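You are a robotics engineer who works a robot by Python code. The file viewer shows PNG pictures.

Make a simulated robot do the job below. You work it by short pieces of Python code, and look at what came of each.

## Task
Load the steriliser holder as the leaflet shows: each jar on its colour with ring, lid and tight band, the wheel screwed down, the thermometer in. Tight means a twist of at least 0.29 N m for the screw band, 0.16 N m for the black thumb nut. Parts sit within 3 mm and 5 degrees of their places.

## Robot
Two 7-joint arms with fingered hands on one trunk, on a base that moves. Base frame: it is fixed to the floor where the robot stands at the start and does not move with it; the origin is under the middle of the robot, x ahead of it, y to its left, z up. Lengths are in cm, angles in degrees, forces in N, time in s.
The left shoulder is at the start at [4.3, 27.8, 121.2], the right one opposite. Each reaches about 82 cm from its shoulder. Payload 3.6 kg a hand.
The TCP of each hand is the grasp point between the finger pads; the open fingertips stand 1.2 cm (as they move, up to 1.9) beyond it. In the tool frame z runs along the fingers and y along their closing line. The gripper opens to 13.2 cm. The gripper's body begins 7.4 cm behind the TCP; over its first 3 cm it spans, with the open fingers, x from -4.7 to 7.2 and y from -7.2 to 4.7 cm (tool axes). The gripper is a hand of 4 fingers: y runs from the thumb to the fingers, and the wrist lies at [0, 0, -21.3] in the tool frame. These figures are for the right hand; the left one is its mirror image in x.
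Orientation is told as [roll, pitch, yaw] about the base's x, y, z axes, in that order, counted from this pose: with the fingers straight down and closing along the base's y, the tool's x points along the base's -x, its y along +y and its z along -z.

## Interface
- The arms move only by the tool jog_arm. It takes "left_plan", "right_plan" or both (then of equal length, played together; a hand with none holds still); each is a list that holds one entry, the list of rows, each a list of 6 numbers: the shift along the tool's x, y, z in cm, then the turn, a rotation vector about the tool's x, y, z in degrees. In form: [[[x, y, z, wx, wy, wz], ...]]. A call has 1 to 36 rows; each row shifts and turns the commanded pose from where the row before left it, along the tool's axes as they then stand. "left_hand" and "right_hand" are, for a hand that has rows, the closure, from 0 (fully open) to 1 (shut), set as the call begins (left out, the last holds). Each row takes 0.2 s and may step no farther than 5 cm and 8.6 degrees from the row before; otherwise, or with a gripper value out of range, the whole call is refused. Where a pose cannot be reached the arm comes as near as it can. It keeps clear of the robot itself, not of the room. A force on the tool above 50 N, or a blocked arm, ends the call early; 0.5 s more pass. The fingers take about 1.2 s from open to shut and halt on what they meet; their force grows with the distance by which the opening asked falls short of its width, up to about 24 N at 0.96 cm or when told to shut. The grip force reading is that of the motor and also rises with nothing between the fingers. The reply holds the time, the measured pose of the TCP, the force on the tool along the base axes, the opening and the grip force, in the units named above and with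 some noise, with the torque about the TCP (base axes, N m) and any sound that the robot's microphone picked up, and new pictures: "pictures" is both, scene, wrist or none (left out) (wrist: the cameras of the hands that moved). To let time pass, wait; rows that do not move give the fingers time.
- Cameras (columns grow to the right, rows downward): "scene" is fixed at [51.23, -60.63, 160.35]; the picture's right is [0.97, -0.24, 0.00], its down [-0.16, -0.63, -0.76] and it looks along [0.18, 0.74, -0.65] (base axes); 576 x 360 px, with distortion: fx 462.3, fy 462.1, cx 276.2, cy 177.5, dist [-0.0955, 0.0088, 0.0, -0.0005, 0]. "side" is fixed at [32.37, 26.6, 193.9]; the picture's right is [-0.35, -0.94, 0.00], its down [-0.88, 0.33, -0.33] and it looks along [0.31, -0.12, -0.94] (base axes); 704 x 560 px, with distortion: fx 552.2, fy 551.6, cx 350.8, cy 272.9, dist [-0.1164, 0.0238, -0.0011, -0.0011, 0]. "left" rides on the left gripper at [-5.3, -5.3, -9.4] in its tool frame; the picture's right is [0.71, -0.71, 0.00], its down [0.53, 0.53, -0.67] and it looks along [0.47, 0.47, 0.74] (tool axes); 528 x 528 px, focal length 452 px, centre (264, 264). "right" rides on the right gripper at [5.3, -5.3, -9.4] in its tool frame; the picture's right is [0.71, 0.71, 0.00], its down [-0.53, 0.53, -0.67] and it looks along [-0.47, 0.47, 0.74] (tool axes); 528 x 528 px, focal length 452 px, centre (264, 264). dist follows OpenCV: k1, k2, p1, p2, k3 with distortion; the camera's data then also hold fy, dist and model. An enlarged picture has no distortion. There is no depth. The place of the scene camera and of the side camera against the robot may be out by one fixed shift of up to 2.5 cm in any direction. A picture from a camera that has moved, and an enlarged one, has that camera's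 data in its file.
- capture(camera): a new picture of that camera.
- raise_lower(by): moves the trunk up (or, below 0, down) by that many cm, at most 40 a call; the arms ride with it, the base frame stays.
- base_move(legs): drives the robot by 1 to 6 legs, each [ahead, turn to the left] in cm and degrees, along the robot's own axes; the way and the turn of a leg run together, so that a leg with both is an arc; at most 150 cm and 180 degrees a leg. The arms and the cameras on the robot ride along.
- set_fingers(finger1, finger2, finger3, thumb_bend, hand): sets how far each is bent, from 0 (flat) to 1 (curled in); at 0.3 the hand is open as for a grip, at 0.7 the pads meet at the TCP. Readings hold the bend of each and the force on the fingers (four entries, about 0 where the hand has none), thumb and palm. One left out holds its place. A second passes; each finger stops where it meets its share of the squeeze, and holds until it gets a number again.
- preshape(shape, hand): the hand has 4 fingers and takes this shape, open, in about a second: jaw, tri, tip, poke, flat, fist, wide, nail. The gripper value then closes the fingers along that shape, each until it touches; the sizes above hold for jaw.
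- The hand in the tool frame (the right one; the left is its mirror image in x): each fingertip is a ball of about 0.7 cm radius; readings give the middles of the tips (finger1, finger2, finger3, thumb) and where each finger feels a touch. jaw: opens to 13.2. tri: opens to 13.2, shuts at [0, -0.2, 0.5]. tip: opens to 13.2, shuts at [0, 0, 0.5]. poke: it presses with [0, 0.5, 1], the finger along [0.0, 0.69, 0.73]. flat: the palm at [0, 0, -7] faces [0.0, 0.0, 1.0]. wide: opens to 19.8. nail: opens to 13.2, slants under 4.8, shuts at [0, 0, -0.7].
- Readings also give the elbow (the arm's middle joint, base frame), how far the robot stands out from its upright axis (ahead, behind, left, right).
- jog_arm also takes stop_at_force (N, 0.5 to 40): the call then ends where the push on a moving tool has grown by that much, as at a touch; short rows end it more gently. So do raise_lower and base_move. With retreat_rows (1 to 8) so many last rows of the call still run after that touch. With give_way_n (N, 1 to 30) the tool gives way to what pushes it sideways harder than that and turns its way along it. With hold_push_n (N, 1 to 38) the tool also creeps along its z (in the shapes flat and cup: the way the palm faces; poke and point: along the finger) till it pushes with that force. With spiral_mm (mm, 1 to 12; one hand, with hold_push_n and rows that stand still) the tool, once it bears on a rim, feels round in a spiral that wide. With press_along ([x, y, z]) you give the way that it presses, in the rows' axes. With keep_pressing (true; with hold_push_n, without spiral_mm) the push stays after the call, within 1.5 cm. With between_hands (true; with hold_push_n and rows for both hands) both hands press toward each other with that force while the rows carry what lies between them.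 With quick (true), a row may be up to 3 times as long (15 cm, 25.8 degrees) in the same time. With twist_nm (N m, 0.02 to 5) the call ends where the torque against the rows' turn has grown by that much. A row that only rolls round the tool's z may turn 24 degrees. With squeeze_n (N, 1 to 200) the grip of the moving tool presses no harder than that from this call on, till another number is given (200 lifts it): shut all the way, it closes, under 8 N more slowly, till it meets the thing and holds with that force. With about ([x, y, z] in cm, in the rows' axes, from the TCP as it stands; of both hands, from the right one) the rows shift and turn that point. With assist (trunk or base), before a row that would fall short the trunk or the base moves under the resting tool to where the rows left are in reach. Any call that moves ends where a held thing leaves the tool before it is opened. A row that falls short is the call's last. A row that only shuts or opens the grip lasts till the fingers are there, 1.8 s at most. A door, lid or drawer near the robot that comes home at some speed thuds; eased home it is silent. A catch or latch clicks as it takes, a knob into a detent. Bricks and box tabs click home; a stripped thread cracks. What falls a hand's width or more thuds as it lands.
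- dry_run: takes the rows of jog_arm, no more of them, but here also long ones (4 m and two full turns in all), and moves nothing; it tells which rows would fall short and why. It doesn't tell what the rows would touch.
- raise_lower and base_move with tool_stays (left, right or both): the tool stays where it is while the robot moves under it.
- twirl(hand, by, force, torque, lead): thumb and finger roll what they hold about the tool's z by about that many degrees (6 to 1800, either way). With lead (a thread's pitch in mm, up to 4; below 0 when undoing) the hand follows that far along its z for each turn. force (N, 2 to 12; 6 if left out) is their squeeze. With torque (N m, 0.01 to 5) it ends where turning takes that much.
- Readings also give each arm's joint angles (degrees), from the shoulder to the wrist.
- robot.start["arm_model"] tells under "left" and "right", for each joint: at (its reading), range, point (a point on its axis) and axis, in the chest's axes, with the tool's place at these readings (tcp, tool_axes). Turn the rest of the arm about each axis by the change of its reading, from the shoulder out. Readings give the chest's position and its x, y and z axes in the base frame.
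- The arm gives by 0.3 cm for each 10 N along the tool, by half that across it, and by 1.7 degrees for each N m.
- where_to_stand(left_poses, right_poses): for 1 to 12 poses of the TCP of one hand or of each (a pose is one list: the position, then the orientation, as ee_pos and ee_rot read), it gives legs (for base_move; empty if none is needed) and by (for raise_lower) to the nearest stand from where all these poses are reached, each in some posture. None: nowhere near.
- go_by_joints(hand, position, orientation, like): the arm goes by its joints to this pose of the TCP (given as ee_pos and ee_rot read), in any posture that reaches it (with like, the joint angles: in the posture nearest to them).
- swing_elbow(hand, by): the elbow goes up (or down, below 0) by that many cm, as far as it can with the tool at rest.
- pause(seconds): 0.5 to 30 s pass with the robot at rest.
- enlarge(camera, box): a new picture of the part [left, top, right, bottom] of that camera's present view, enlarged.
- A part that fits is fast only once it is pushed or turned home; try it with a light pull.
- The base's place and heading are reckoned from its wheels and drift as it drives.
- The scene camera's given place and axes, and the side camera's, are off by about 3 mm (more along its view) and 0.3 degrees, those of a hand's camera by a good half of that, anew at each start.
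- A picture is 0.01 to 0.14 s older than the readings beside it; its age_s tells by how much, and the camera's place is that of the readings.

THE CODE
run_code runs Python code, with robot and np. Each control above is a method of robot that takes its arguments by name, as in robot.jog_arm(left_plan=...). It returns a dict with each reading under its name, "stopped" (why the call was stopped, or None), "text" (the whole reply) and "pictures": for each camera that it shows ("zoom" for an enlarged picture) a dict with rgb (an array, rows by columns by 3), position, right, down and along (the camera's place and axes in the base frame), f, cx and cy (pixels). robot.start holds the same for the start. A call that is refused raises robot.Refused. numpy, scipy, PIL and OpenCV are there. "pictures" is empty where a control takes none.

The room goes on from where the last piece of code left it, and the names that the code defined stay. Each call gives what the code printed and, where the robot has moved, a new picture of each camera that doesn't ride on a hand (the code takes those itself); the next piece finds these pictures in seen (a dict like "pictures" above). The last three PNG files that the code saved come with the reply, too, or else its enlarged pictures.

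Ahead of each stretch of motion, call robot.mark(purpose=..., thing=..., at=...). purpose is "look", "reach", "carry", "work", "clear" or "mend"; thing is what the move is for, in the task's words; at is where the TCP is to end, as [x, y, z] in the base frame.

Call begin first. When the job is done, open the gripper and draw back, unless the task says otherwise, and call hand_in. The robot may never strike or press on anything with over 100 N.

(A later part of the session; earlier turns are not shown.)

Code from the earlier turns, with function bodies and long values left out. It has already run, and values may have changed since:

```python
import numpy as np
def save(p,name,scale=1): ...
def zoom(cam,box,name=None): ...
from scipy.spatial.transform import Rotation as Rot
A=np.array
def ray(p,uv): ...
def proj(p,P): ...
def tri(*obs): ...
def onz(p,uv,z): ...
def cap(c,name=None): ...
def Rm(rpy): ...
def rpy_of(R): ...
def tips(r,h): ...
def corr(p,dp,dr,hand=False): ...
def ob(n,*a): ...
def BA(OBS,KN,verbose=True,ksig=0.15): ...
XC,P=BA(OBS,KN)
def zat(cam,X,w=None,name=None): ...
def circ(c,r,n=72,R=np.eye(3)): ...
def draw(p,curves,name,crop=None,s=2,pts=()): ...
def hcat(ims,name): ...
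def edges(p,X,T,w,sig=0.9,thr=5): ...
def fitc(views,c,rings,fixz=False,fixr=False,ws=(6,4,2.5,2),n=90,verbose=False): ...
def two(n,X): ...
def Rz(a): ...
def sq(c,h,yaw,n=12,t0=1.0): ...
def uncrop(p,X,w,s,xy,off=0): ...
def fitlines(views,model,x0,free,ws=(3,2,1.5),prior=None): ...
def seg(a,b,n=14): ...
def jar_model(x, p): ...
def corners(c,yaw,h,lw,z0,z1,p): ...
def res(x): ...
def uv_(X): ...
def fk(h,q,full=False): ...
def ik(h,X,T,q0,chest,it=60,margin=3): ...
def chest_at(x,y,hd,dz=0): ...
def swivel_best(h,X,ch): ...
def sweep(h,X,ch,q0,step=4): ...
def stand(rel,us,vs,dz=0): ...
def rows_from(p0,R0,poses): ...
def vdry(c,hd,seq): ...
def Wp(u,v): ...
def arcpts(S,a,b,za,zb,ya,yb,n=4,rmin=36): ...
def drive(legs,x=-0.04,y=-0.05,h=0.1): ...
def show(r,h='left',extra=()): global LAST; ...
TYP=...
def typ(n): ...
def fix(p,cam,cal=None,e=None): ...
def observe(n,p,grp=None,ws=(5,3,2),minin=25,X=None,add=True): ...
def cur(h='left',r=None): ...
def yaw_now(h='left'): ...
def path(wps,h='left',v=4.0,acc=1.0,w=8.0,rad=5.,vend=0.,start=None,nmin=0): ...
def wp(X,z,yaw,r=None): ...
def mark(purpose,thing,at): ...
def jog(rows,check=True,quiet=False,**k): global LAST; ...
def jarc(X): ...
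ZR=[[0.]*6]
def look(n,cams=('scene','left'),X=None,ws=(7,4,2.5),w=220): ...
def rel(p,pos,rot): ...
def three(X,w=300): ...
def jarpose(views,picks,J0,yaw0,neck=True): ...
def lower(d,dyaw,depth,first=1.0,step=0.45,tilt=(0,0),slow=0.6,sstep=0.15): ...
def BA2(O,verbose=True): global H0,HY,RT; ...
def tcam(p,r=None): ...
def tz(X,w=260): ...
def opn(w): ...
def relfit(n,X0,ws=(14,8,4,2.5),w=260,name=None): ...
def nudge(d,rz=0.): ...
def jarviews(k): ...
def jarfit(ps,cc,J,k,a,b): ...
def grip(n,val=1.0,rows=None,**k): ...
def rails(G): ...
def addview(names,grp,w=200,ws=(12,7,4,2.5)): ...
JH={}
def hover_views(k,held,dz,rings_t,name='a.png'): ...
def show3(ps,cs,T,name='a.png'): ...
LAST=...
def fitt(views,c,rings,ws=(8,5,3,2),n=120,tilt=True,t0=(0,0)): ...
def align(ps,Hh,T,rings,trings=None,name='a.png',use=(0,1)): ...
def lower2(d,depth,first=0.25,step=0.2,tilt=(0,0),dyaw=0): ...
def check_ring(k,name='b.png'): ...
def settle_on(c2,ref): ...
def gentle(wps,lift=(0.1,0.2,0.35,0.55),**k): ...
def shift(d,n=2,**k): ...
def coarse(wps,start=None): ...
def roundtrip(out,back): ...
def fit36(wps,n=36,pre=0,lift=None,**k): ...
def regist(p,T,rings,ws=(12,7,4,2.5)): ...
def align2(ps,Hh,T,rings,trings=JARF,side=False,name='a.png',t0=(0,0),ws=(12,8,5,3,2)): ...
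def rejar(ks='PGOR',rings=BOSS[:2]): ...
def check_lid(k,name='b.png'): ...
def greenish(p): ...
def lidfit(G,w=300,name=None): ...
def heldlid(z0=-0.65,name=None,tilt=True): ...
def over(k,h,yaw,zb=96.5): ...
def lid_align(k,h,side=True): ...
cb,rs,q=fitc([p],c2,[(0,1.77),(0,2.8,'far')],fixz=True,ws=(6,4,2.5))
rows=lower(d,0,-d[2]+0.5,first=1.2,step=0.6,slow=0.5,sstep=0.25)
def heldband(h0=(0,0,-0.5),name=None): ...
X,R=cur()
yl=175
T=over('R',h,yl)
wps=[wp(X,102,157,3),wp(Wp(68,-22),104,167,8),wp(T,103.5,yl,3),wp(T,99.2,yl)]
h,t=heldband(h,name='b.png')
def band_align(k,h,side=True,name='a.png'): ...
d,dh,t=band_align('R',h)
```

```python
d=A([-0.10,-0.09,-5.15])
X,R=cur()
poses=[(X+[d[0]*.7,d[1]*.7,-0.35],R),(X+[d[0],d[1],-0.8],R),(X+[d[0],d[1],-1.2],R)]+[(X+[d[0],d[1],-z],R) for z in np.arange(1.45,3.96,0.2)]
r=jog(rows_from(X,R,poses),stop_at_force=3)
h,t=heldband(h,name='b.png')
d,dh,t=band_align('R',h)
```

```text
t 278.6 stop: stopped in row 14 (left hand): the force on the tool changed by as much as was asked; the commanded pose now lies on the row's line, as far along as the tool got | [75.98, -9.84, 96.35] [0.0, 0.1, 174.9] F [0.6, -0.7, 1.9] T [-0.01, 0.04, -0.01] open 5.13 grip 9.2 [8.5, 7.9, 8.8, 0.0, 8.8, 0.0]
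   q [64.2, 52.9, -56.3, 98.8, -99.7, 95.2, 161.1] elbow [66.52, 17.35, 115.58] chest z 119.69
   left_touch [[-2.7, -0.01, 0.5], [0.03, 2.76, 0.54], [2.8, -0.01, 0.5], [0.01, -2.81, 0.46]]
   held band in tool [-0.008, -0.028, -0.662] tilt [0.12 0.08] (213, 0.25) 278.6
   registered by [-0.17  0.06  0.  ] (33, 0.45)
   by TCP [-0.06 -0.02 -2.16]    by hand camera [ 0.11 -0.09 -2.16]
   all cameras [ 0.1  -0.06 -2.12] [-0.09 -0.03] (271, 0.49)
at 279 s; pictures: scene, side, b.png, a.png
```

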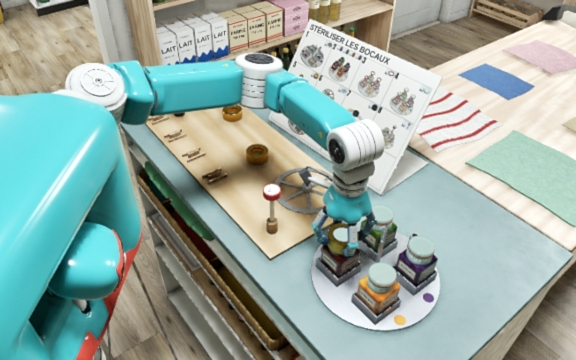

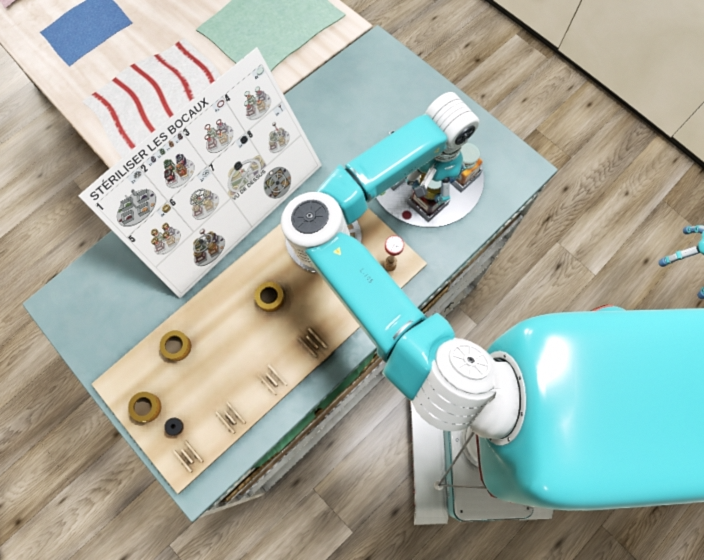

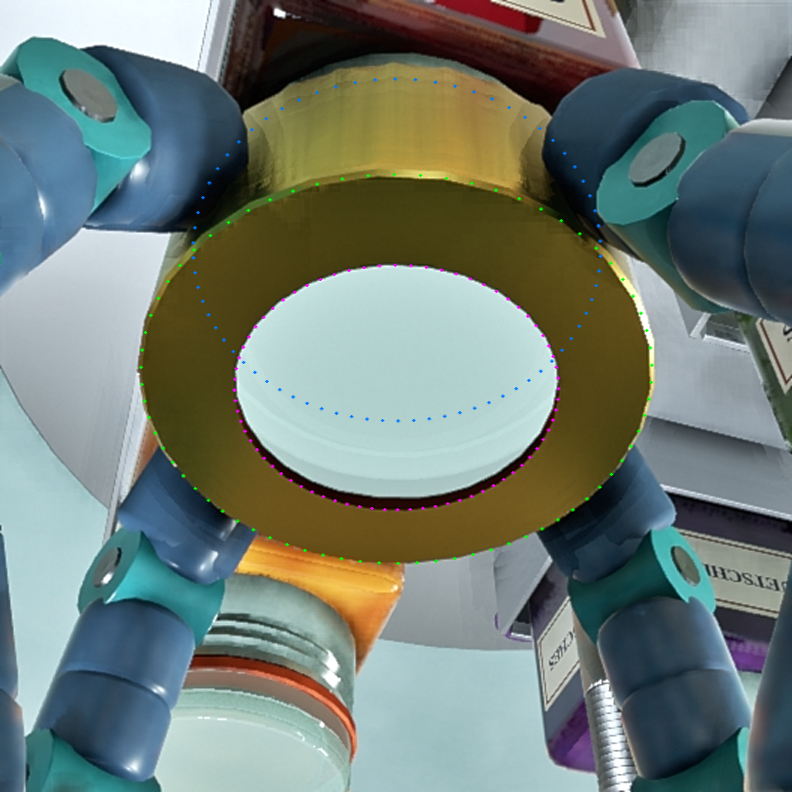

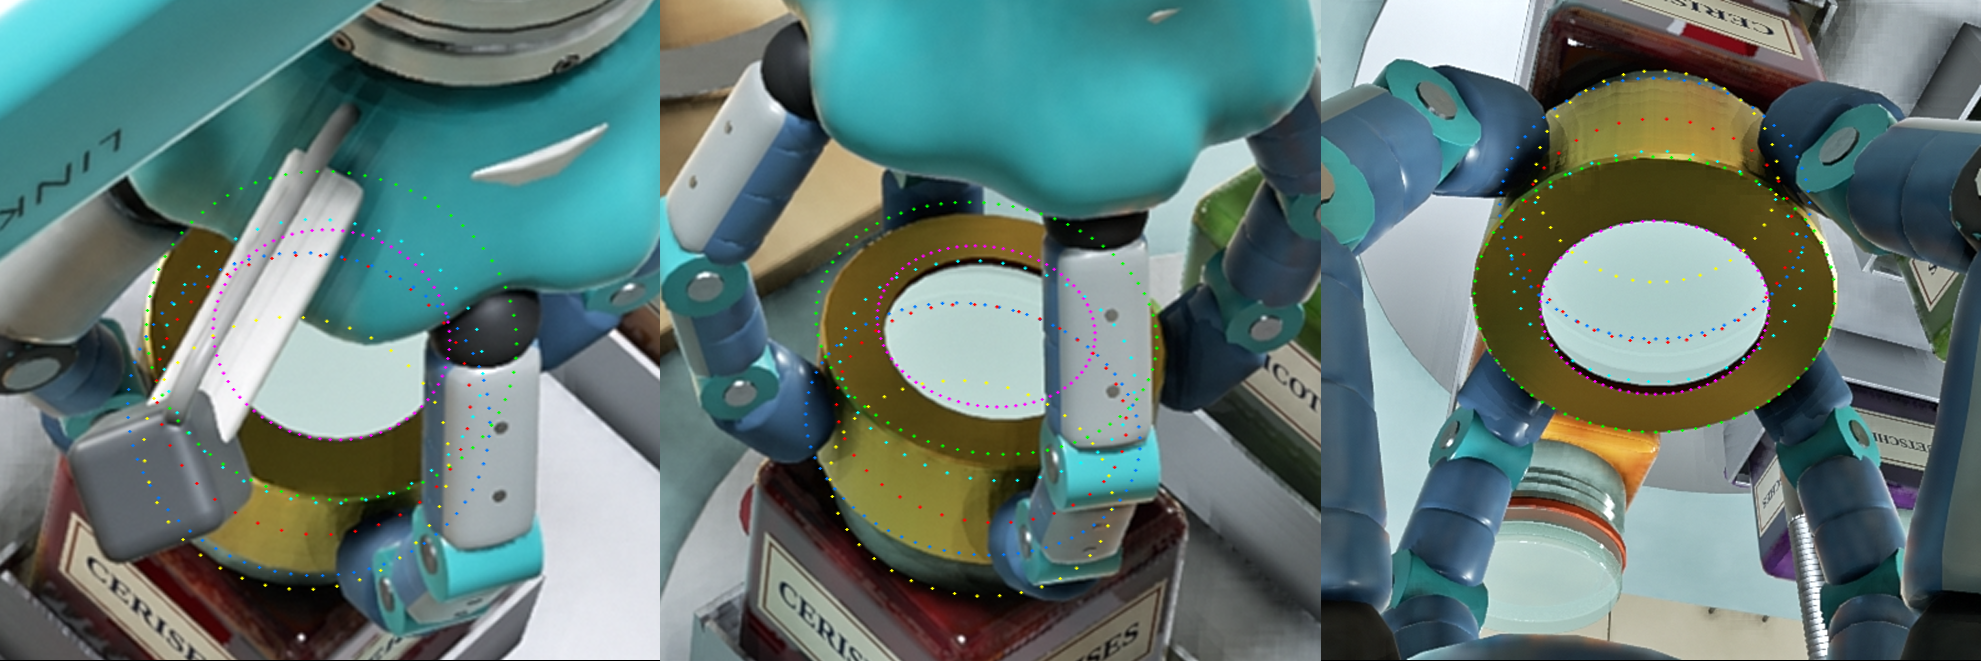

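```python
X,R=cur()
mark('work','first screw band',[X[0],X[1],95.6])
def turnrows(total,step,ramp=True):
    rs=[step/3,2*step/3] if ramp else []
    n=int(np.ceil((total-sum(rs)-(step/2 if ramp else 0))/step));s=(total-sum(rs)-(step/2 if ramp else 0))/n
    rs=rs+[s]*n+([step/2] if ramp else [])
    return [[0,0,0,0,0,float(a)] for a in rs]
rows=turnrows(325,13)
r=jog(rows,hold_push_n=4,twist_nm=0.2)
print(r['text'])
h,t=heldband(h,name='b.png')
```

```text
t 284.5 stop: None | [76.0, -9.77, 95.89] [0.2, 0.0, -150.1] F [1.0, -2.1, 3.1] T [-0.03, 0.03, 0.06] open 5.08 grip 8.8 [8.0, 8.4, 9.1, 0.0, 7.7, 0.0]
   q [71.1, 56.2, -67.5, 99.0, -94.3, 87.2, -163.0] elbow [66.61, 17.77, 118.92] chest z 119.68
   left_touch [[-2.8, 0.0, 0.47], [0.05, 2.74, 0.47], [2.76, 0.06, 0.51], [-0.01, -2.76, 0.46]]
clock: 284.5
left_ee_pos: [76.0, -9.77, 95.89]
left_ee_rot: [0.2, 0.0, -150.1]
left_contact_force: [1.0, -2.1, 3.1]
left_wrist_torque: [-0.03, 0.03, 0.06]
left_opening: 5.08
left_finger_force: 8.8
left_shape: jaw
left_bend: [0.55, 0.55, 0.55, 0.54]
left_finger forces: [8.0, 8.4, 9.1, 0.0, 7.7, 0.0]
left_fingertips: [[-3.22, 0.03, 0.49], [-0.09, 3.16, 0.61], [3.19, 0.03, 0.52], [-0.03, -3.14, 0.46]]
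left_touch: [[-2.8, 0.0, 0.47], [0.05, 2.74, 0.47], [2.76, 0.06, 0.51], [-0.01, -2.76, 0.46]]
left_joint angles: [71.1, 56.2, -67.5, 99.0, -94.3, 87.2, -163.0]
left_elbow: [66.61, 17.77, 118.92]
right_ee_pos: [42.09, -58.34, 87.75]
right_ee_rot: [0.0, 0.1, -20.5]
right_contact_force: [-0.6, -0.9, -0.5]
right_wrist_torque: [-0.01, 0.0, -0.03]
right_opening: 13.2
right_finger_force: 0.1
right_shape: jaw
right_bend: [0.3, 0.3, 0.3, 0.3]
right_finger forces: [0.1, 0.1, 0.0, 0.0, 0.0, 0.0]
right_fingertips: [[7.23, -0.02, 0.57], [0.02, 7.26, 0.49], [-7.16, 0.01, 0.49], [0.0, -7.33, 0.45]]
right_joint angles: [45.1, 77.5, -63.0, 128.3, 72.9, -76.7, -28.3]
right_elbow: [19.46, -74.44, 116.77]
left joints allow a turn about the tool's z of: [10.0, -340.0]
trunk travel left (down, up): [-47.4, 20.2]
robot x, y, heading: [22.99, -15.91, -20.5]
stands out: [52.9, 26.0, 53.2, 62.8]
chest position: [23.14, -16.1, 119.68]
chest axes: [[0.9365, -0.3504, -0.0158], [0.3504, 0.9366, 0.0002], [0.0147, -0.0057, 0.9999]]
   held band in tool [-0.04, -0.025, -0.692] tilt [0.19 0.25] (209, 0.26) 284.5
at 284 s; pictures: scene, side, b.png
```

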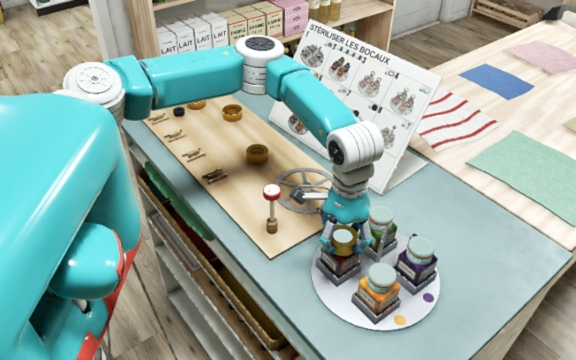

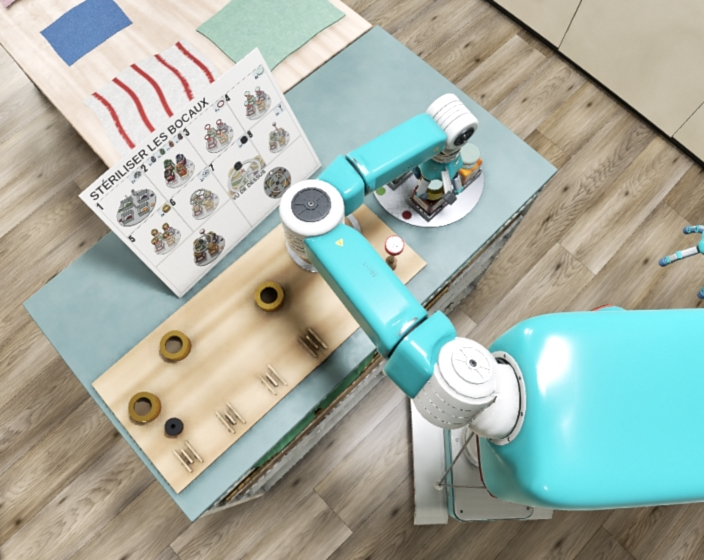

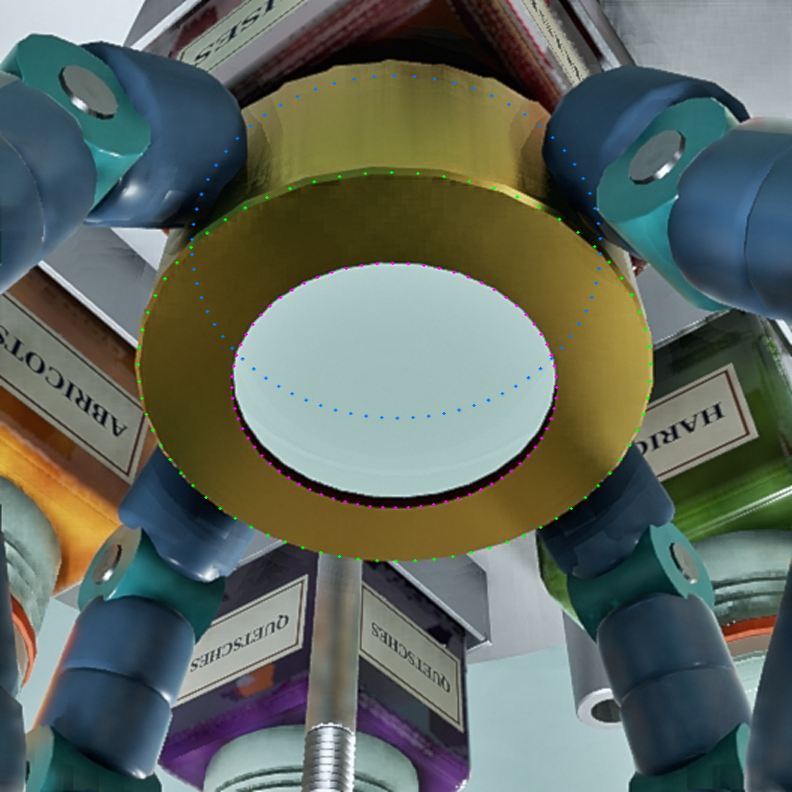

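```python
def rewind(total,open_to=0.51):
    n=int(np.ceil((total-24)/23.9));s=(total-24)/n
    return jog(ZR+[[0,0,0,0,0,-12]]+[[0,0,0,0,0,-float(s)]]*n+[[0,0,0,0,0,-12]],left_hand=open_to)
r=rewind(325)
h,t=heldband(h,name='b.png')
def bandfit(k,z0=1.6,side=True,name='a.png'):
    T=JH[k];ps=[zat('side',T+[0,0,1]),zat('scene',T+[0,0,1])]
    BF=[(0,1.79),(0,2.8,'far'),(-2.5,2.8,'near')]
    c,t,q=fitt(ps if side else ps[1:],T+[0,0,z0],BF,ws=(12,8,5,3,2),tilt=side);print('   band on',k,c-T,t,q)
    Rt=Rot.from_rotvec(np.radians([*t,0])).as_matrix()
    cs=[circ(c+Rt@[0,0,g[0]],g[1],R=Rt) for g in BF]+[circ(T-[0,0,1.88],2.39,40)]
    hcat([draw(ps[0],cs,None,(T+[0,0,1],150),2.2),draw(ps[1],cs,None,(T+[0,0,1],175),1.89)],name);return c-T
bandfit('R')
```

```text
t 289.0 stop: None | [76.0, -9.77, 95.74] [0.2, 0.3, 174.8] F [-0.2, -0.7, 0.1] T [0.02, 0.0, -0.01] open 6.41 grip 0.1 [0.1, 0.1, 0.1, 0.0, 0.1, 0.0]
   q [62.1, 51.8, -54.0, 98.7, -101.5, 96.4, 160.7] elbow [65.95, 17.45, 114.3] chest z 119.68
   held band in tool [0.029, 0.051, -0.634] tilt [2.02 1.45] (159, 0.24) 289.0
   band on R [ 0.02 -0.07  1.54] [ 0.02 -0.48] (208, 0.32)
at 289 s; pictures: scene, side, b.png, a.png
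```

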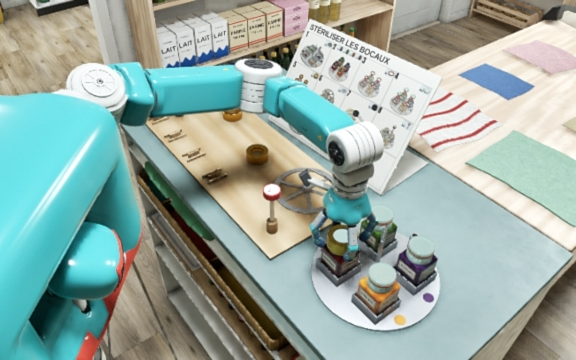

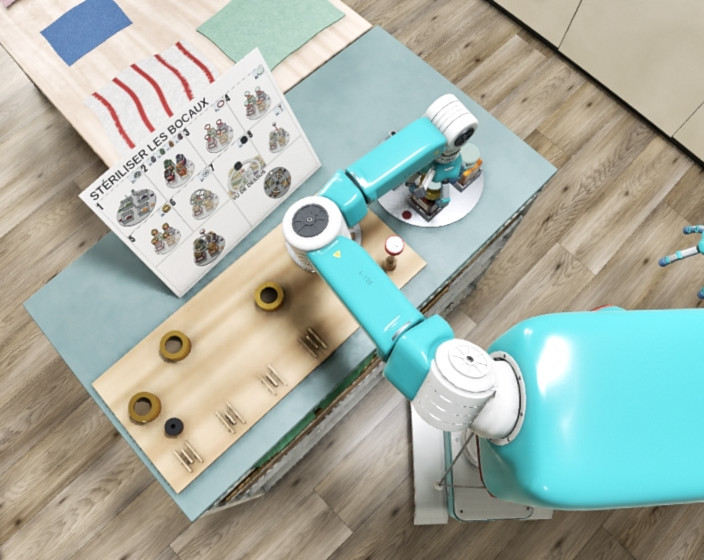

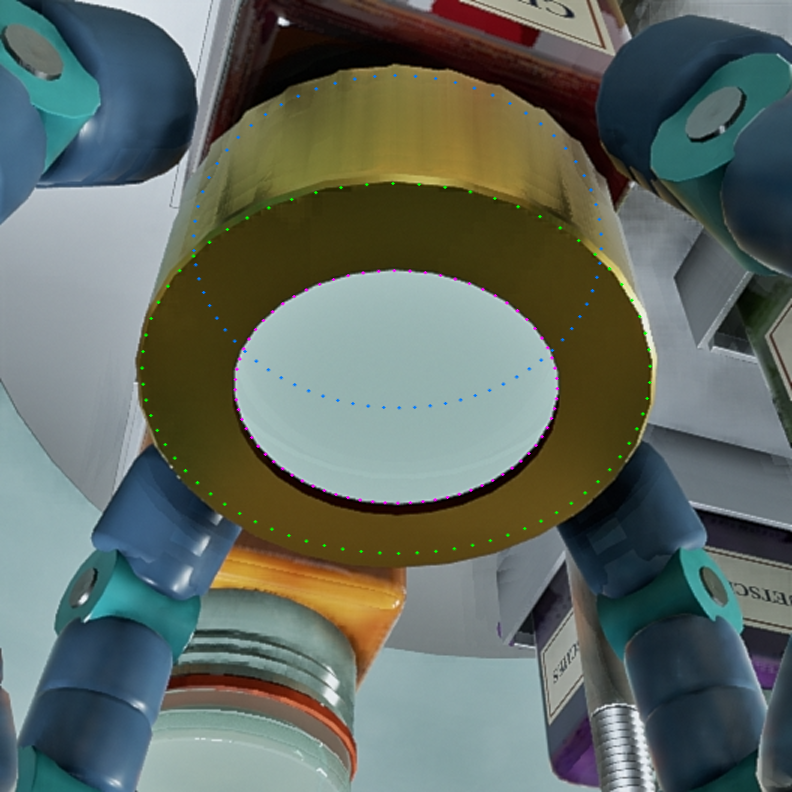

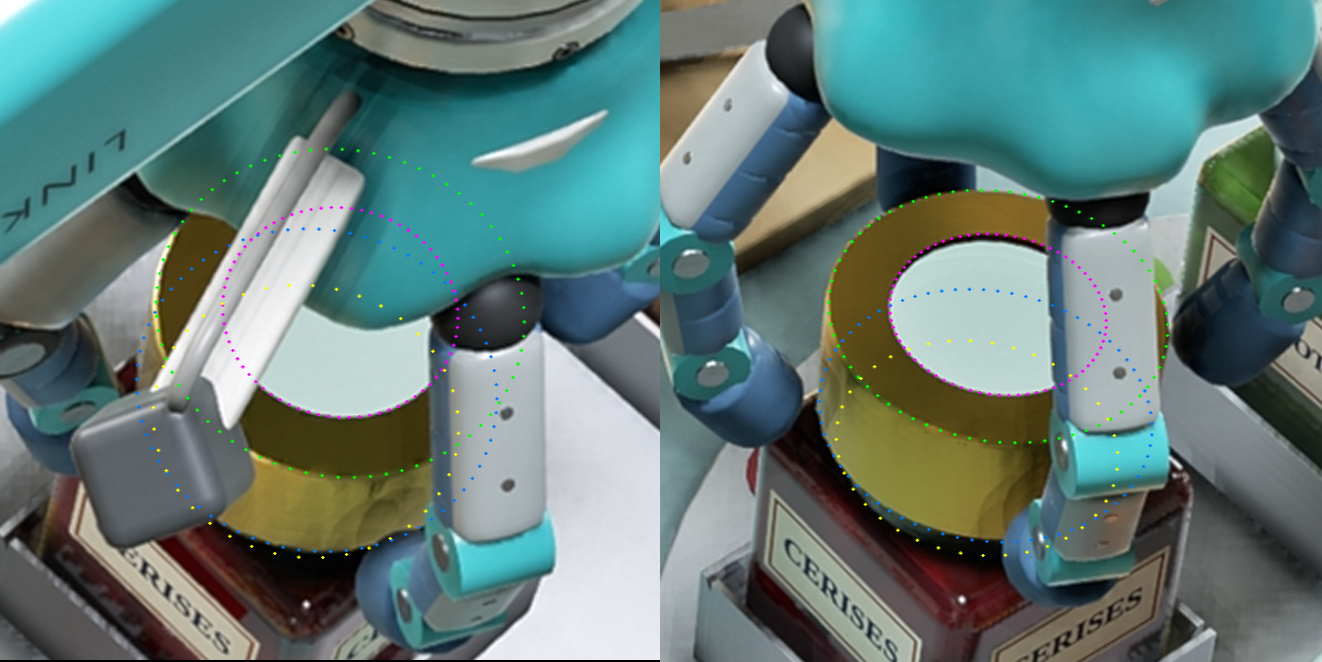

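```python
r=grip(9,rows=ZR)
r=jog(turnrows(325,10),hold_push_n=3,twist_nm=0.18)
print(r['text'].split('\n')[0])
```

```text
t 290.8 stop: None | [75.98, -9.8, 95.75] [0.2, 0.2, 174.8] F [1.2, 0.0, 0.0] T [-0.01, -0.04, 0.01] open 5.0 grip 8.3 [7.7, 8.1, 8.1, 0.0, 7.6, 0.1]
   q [62.1, 51.8, -54.0, 98.8, -101.5, 96.5, 160.9] elbow [65.95, 17.45, 114.3] chest z 119.68
   left_mean force [0.08, -0.13, -0.08]
   left_touch [[-2.82, 0.01, 0.47], [0.05, 2.78, 0.52], [2.7, 0.02, 0.56], [0.0, -2.69, 0.53]]
   right_mean force [0.01, 0.09, 0.17]
   tips [[-3.21, 0.04, 0.5], [-0.03, 3.15, 0.61], [3.11, -0.02, 0.53], [0.01, -3.12, 0.52]] centre [-0.05  0.01]
t 294.7 stop: stopped in row 18 (left hand): the torque grew by the amount asked; the commanded pose is now the measured one | [75.9, -9.87, 95.62] [-0.2, 0.0, 26.7] F [0.4, -2.4, 1.9] T [0.01, -0.02, -0.13] open 5.02 grip 9.5 [8.0, 7.8, 8.4, 0.0, 9.5, 0.0]
   q [66.8, 54.3, -61.7, 98.7, -97.6, 91.0, 13.2] elbow [66.22, 17.72, 116.7] chest z 119.68
   left_touch [[-2.74, -0.01, 0.57], [0.01, 2.81, 0.51], [2.76, 0.0, 0.49], [0.04, -2.66, 0.48]]
clock: 294.7
at 295 s; pictures: scene, side
```

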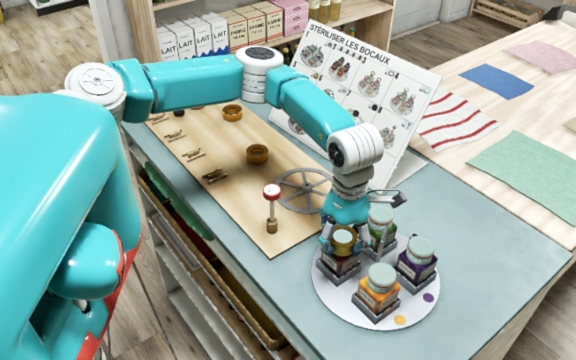

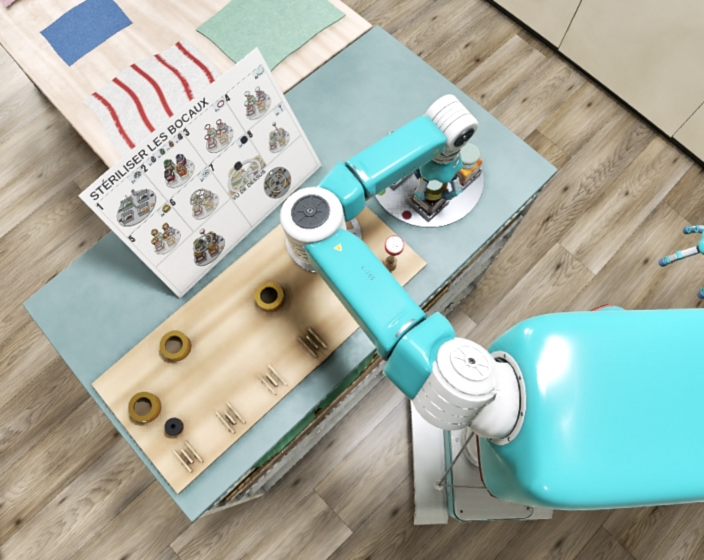

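```python
r=jog([[0,0,0,0,0,1.5]]*6+ZR*2,twist_nm=0.62)
print([k for k in r])
print(r.get('left_mean torque'))
```

```text
t 297.6 stop: None | [75.9, -9.9, 95.61] [-0.1, -0.1, 18.7] F [-0.4, -2.8, 1.1] T [0.02, 0.01, 0.59] open 5.04 grip 8.9 [8.6, 8.4, 9.4, 0.0, 9.9, 0.0]
   q [67.0, 54.4, -62.0, 98.7, -97.5, 90.7, 5.4] elbow [66.11, 17.48, 117.0] chest z 119.68
   left_mean force [-0.2, -2.96, 1.93]
   left_touch [[-2.78, -0.03, 0.39], [0.02, 2.78, 0.46], [2.82, -0.01, 0.54], [-0.04, -2.8, 0.54]]
   right_mean force [0.13, 0.2, -0.03]
['stopped', 'text', 'clock', 'left_ee_pos', 'left_ee_rot', 'left_contact_force', 'left_mean force', 'left_wrist_torque', 'left_opening', 'left_finger_force', 'left_shape', 'left_bend', 'left_finger forces', 'left_fingertips', 'left_touch', 'left_joint angles', 'left_elbow', 'right_ee_pos', 'right_ee_rot', 'right_contact_force', 'right_mean force', 'right_wrist_torque', 'right_opening', 'right_finger_force', 'right_shape', 'right_bend', 'right_finger forces', 'right_fingertips', 'right_joint angles', 'right_elbow', "left joints allow a turn about the tool's z of", 'trunk travel left (down, up)', 'robot x, y, heading', 'stands out', 'chest position', 'chest axes', 'pictures']
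None
at 298 s; pictures: scene, side
```

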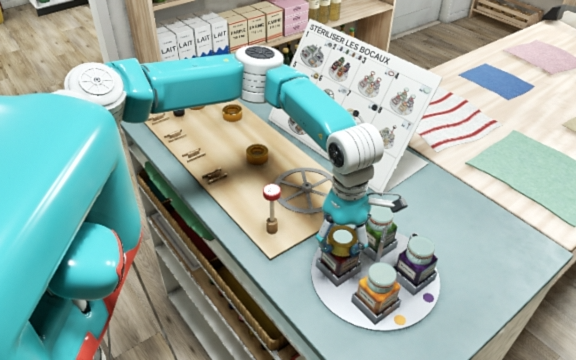

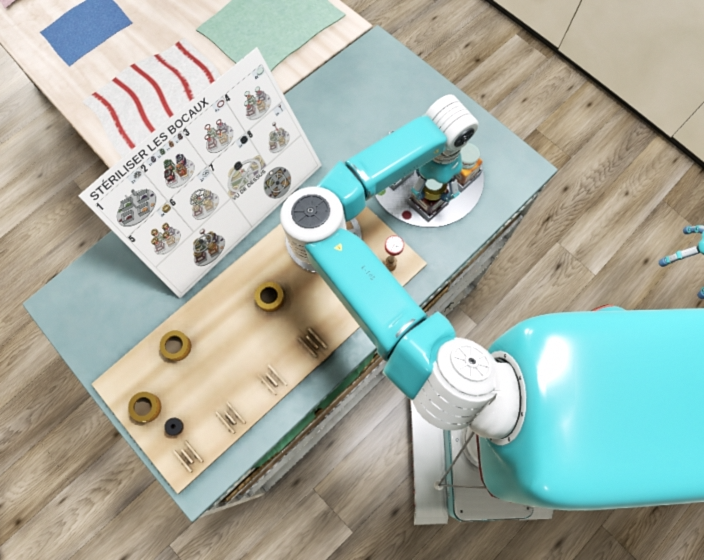

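```python
X,R=cur();G=P['band2'];y0=yaw_now();print(y0)
yb=125
out=[wp(X,103,y0,3),wp(Wp(71,-20),103,65,8),wp(G,97,yb-8,4),wp(G,91.8,yb)]
Tr=JH['O']
back=[wp(G,88.8,yb,0.5),wp(G,97,yb,4),wp(Wp(72,-20),104,150,8),wp(Tr,103.5,180,4),wp(Tr,95.8,180)]
assert roundtrip(out,back)
mark('clear','first screw band',[X[0],X[1],103])
r=jog(ZR+[[0,0,-0.5,0,0,0],[0,0,-1.2,0,0,0]],check=False,left_hand=0.5)
mark('reach','second screw band',[G[0],G[1],88.8])
X,R=cur();out[0]=wp(X,103,yaw_now(),3)
r=jog(fit36(out,lift=(),v=4.0,acc=0.8))
c,c2,p,im=relfit('band',G+[0,0,0.15],w=300,name='b.png')
bandfit('R',1.3)
```

```text
18.7
6 6 every row is in reach
t 299.6 stop: None | [75.88, -9.94, 97.25] [-0.1, -0.2, 17.7] F [0.4, -0.2, 0.6] T [-0.01, -0.02, -0.03] open 6.52 grip 0.2 [0.0, 0.1, 0.0, 0.0, 0.1, 0.1]
   q [68.6, 55.0, -61.2, 99.3, -95.9, 92.4, 4.8] elbow [66.64, 17.61, 117.65] chest z 119.68
rows 22 v 4.0 acc 0.8
t 305.0 stop: None | [68.18, 28.61, 91.71] [0.3, -0.1, 125.0] F [-0.7, 0.0, -0.3] T [0.02, -0.02, 0.03] open 6.52 grip 0.0 [0.1, 0.0, 0.0, 0.0, 0.1, 0.1]
   q [31.2, 114.3, -66.3, 112.4, -77.3, 51.0, 62.3] elbow [46.62, 36.61, 130.92] chest z 119.68
   band in tool: z given [0.05 0.07 2.31] (108, 0.7)  z free [0.09 0.11 2.39] (115, 0.22)  world [68.14 28.52 89.4 ]
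   band on R [ 0.01 -0.08  1.4 ] [-0.11 -0.05] (377, 0.34)
at 305 s; pictures: scene, side, b.png, a.png
```

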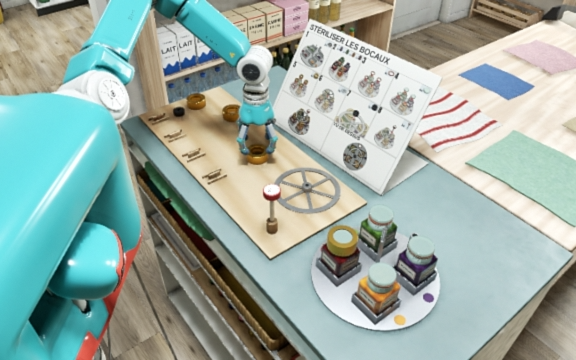

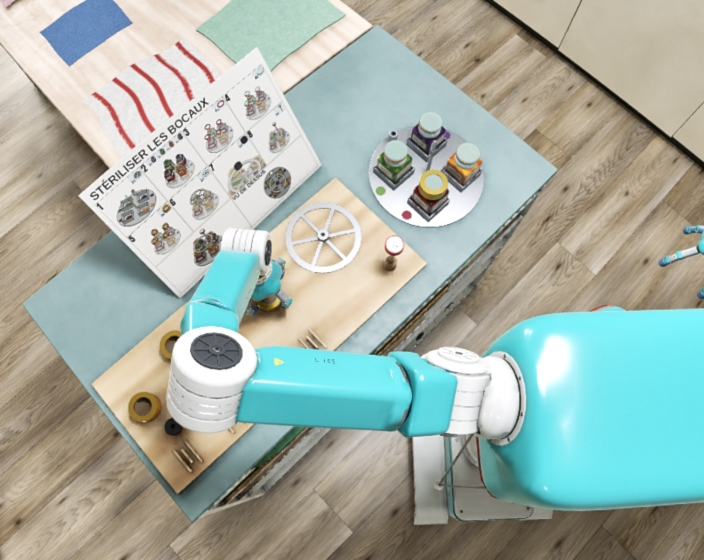

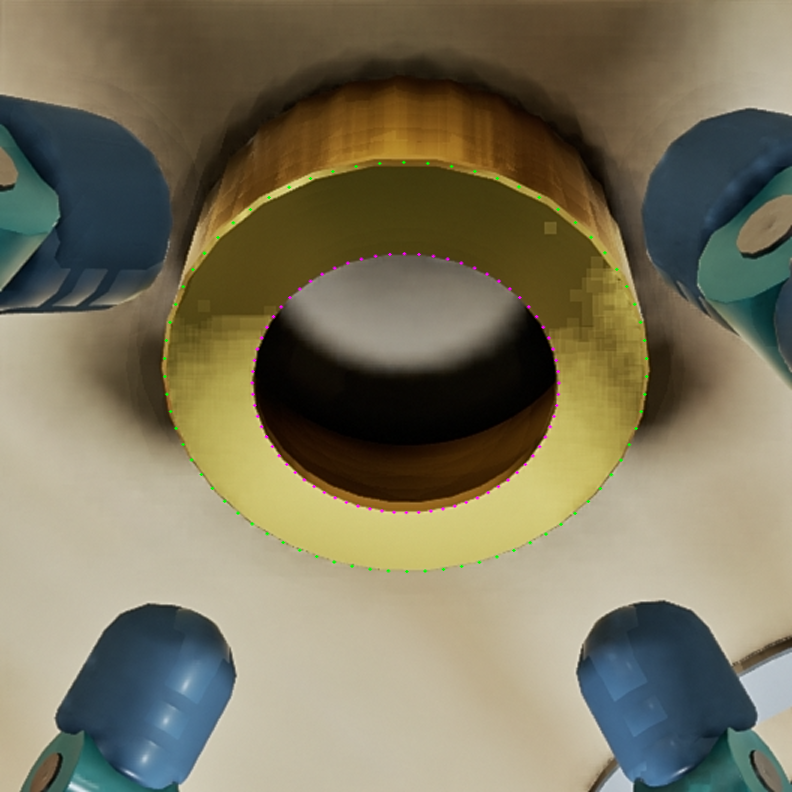

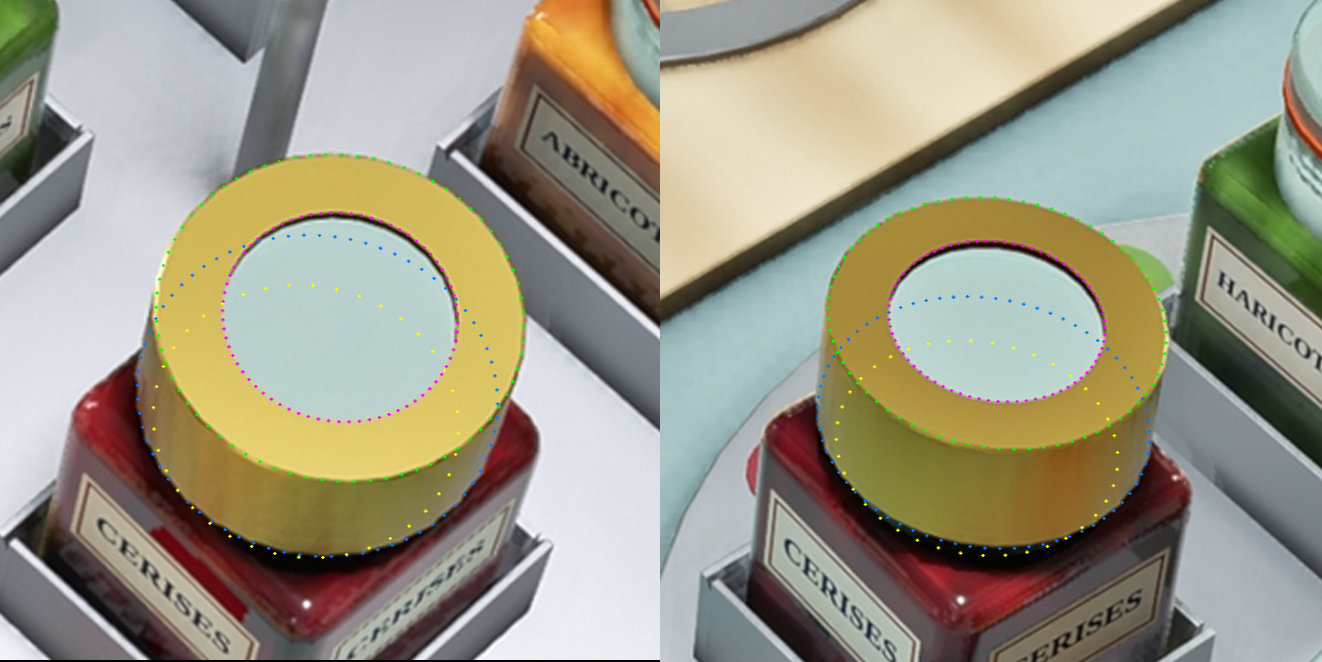

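```python
X,R=cur();d=c2-X-R@[-0.03,-0.02,0];print(d)
r=jog(lower(d,0,-d[2]+0.55,first=1.0,step=0.6,slow=0.5,sstep=0.25))
c,c2,p,im=relfit('band',c2,w=340)
X,R=cur();e=R.T@(c2-X);assert np.hypot(*e[:2])<0.25 and abs(e[2]+0.6)<0.3
r=grip(9,rows=ZR)
h,t=heldband(e,name='b.png')
assert np.hypot(*t)<1.5
X,R=cur();yl=180
T=over('O',h,yl)
mark('carry','second screw band',[T[0],T[1],96.3])
wps=[wp(X,97,yb,4),wp(Wp(72,-20),104,150,8),wp(T,103.8,yl,3),wp(T,99.1,yl)]
r=jog(fit36(wps,lift=(0.3,0.7),v=3.8,acc=0.7))
h,t=heldband(h)
d,dh,t=band_align('O',h)
```

```text
[-0.05 -0.18 -2.39]
t 306.7 stop: None | [68.16, 28.48, 88.86] [0.3, -0.1, 125.0] F [-0.7, -0.1, 0.0] T [-0.03, 0.01, 0.03] open 6.52 grip 0.0 [0.1, 0.0, 0.0, 0.0, 0.0, 0.0]
   q [29.4, 110.4, -67.2, 110.9, -81.2, 48.6, 64.7] elbow [47.63, 36.72, 129.29] chest z 119.68
   band in tool: z given [-0.15  0.11 -0.46] (77, 0.8)  z free [-0.2   0.05 -0.54] (118, 0.26)  world [67.99 28.54 89.32]
t 307.9 stop: None | [68.14, 28.47, 88.87] [0.3, -0.1, 125.0] F [-0.8, -0.2, 0.4] T [0.02, 0.0, 0.04] open 4.91 grip 9.4 [6.7, 7.0, 6.4, 0.0, 7.3, 0.1]
   q [29.4, 110.4, -67.1, 110.9, -81.2, 48.6, 64.7] elbow [47.63, 36.72, 129.29] chest z 119.68
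   left_mean force [-0.18, 0.45, 0.05]
   left_touch [[-2.78, 0.0, 0.56], [0.01, 2.74, 0.49], [2.69, -0.02, 0.53], [-0.05, -2.73, 0.5]]
   right_mean force [-0.25, 0.11, 0.08]
   tips [[-3.22, -0.03, 0.52], [0.07, 3.28, 0.54], [3.14, 0.01, 0.51], [-0.01, -3.1, 0.48]] centre [-0.04  0.09]
   held band in tool [-0.062, 0.082, -0.513] tilt [3.19 0.19] (129, 0.43) 307.9
Traceback (most recent call last):
  File "code113", line 7, in <module>
    assert np.hypot(*t)<1.5
           ^^^^^^^^^^^^^^^^
AssertionError
at 308 s; pictures: scene, side, b.png
```

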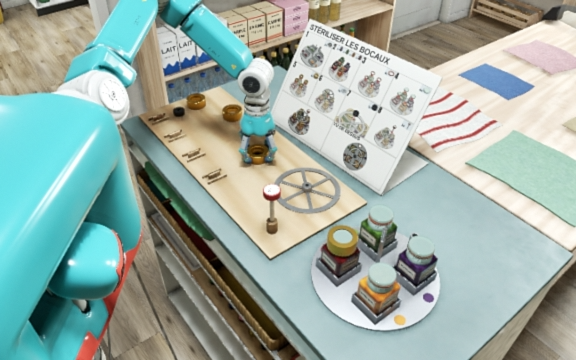

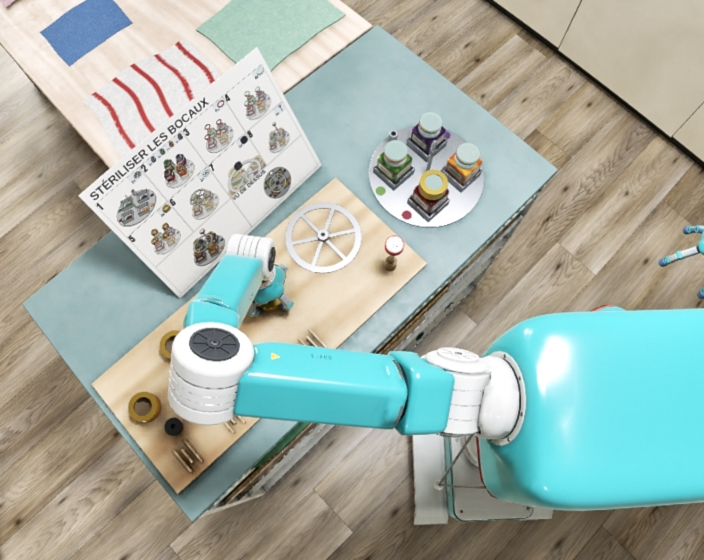

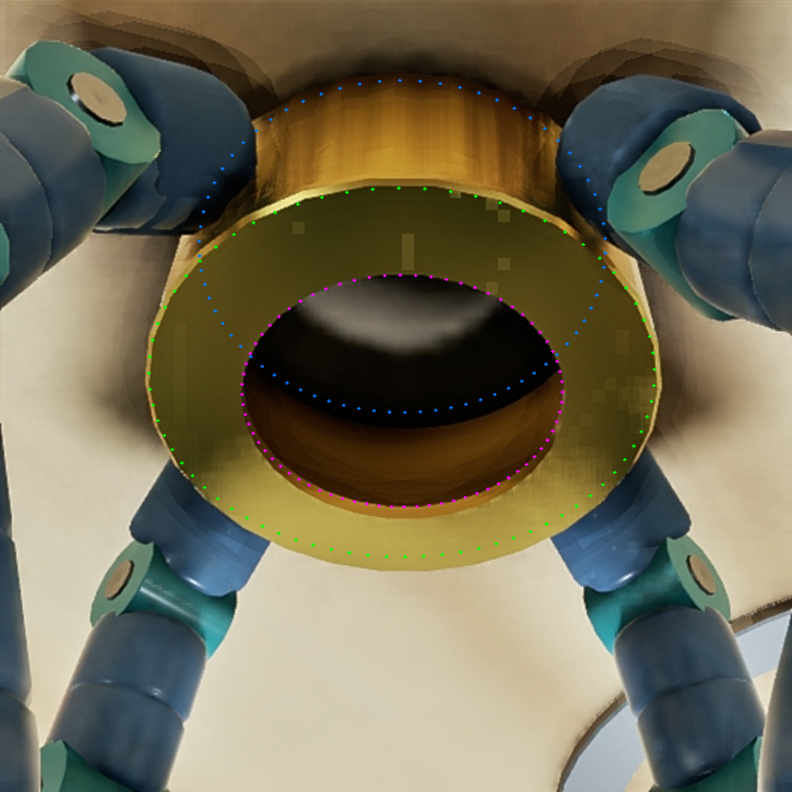

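```python
def heldband(h0=(0,0,-0.6),name=None):
    X,R=cur();p=tz(X+R@A(h0),340);best=None
    for dz in (0,-0.12,0.12):
      for ws in ((6,4,3,2),(12,8,5,3,2)):
        c,t,q=fitt([p],X+R@(A(h0)+[0,0,dz]),TYP['band'],ws=ws,n=160,tilt=False)
        if best is None or q[0]>best[2][0]: best=(c,t,q)
    c,t,q=fitt([p],best[0],TYP['band'],ws=(3,2),n=160)
    print('   held band in tool',(R.T@(c-X)).round(3).tolist(),'tilt',t,q,LAST['clock'])
    Rt=Rot.from_rotvec(np.radians([*t,0])).as_matrix()
    im=draw(p,[circ(c,g[1],R=Rt) for g in TYP['band']]+[circ(c+Rt@[0,0,-2.5],2.6,R=Rt)],name,None,1.5)
    return R.T@(c-X),t
h,t=heldband((-0.06,0.03,-0.6),name='b.png')
assert np.hypot(*t)<1.5
X,R=cur();yl=180
T=over('O',h,yl)
mark('carry','second screw band',[T[0],T[1],96.3])
wps=[wp(X,97,yb,4),wp(Wp(72,-20),104,150,8),wp(T,103.8,yl,3),wp(T,99.1,yl)]
r=jog(fit36(wps,lift=(0.3,0.7),v=3.8,acc=0.7))
h,t=heldband(h)
d,dh,t=band_align('O',h)
```

```text
held band in tool [-0.063, 0.069, -0.62] tilt [ 0.03 -0.15] (222, 0.24) 307.9
rows 26 v 3.8 acc 0.7
t 313.6 stop: None | [79.74, -19.65, 99.02] [-0.2, 0.2, -180.0] F [0.5, 0.7, 0.1] T [0.0, 0.02, -0.03] open 4.94 grip 9.4 [8.3, 8.4, 8.4, 0.0, 8.3, 0.0]
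   q [77.7, 36.7, -62.4, 74.5, -98.1, 95.1, 161.9] elbow [67.81, 6.61, 118.32] chest z 119.69
   left_touch [[-2.81, 0.01, 0.5], [0.01, 2.92, 0.5], [2.75, 0.03, 0.47], [0.04, -2.57, 0.51]]
   held band in tool [-0.066, 0.05, -0.212] tilt [0.49 0.05] (205, 0.27) 313.6
   registered by [-0.15 -0.08  0.  ] (75, 0.47)
   by TCP [ 0.09  0.17 -4.39]    by hand camera [ 0.24  0.24 -4.39]
   all cameras [ 0.22  0.27 -4.34] [ 0.27 -0.42] (260, 0.56)
at 314 s; pictures: scene, side, b.png, a.png
```

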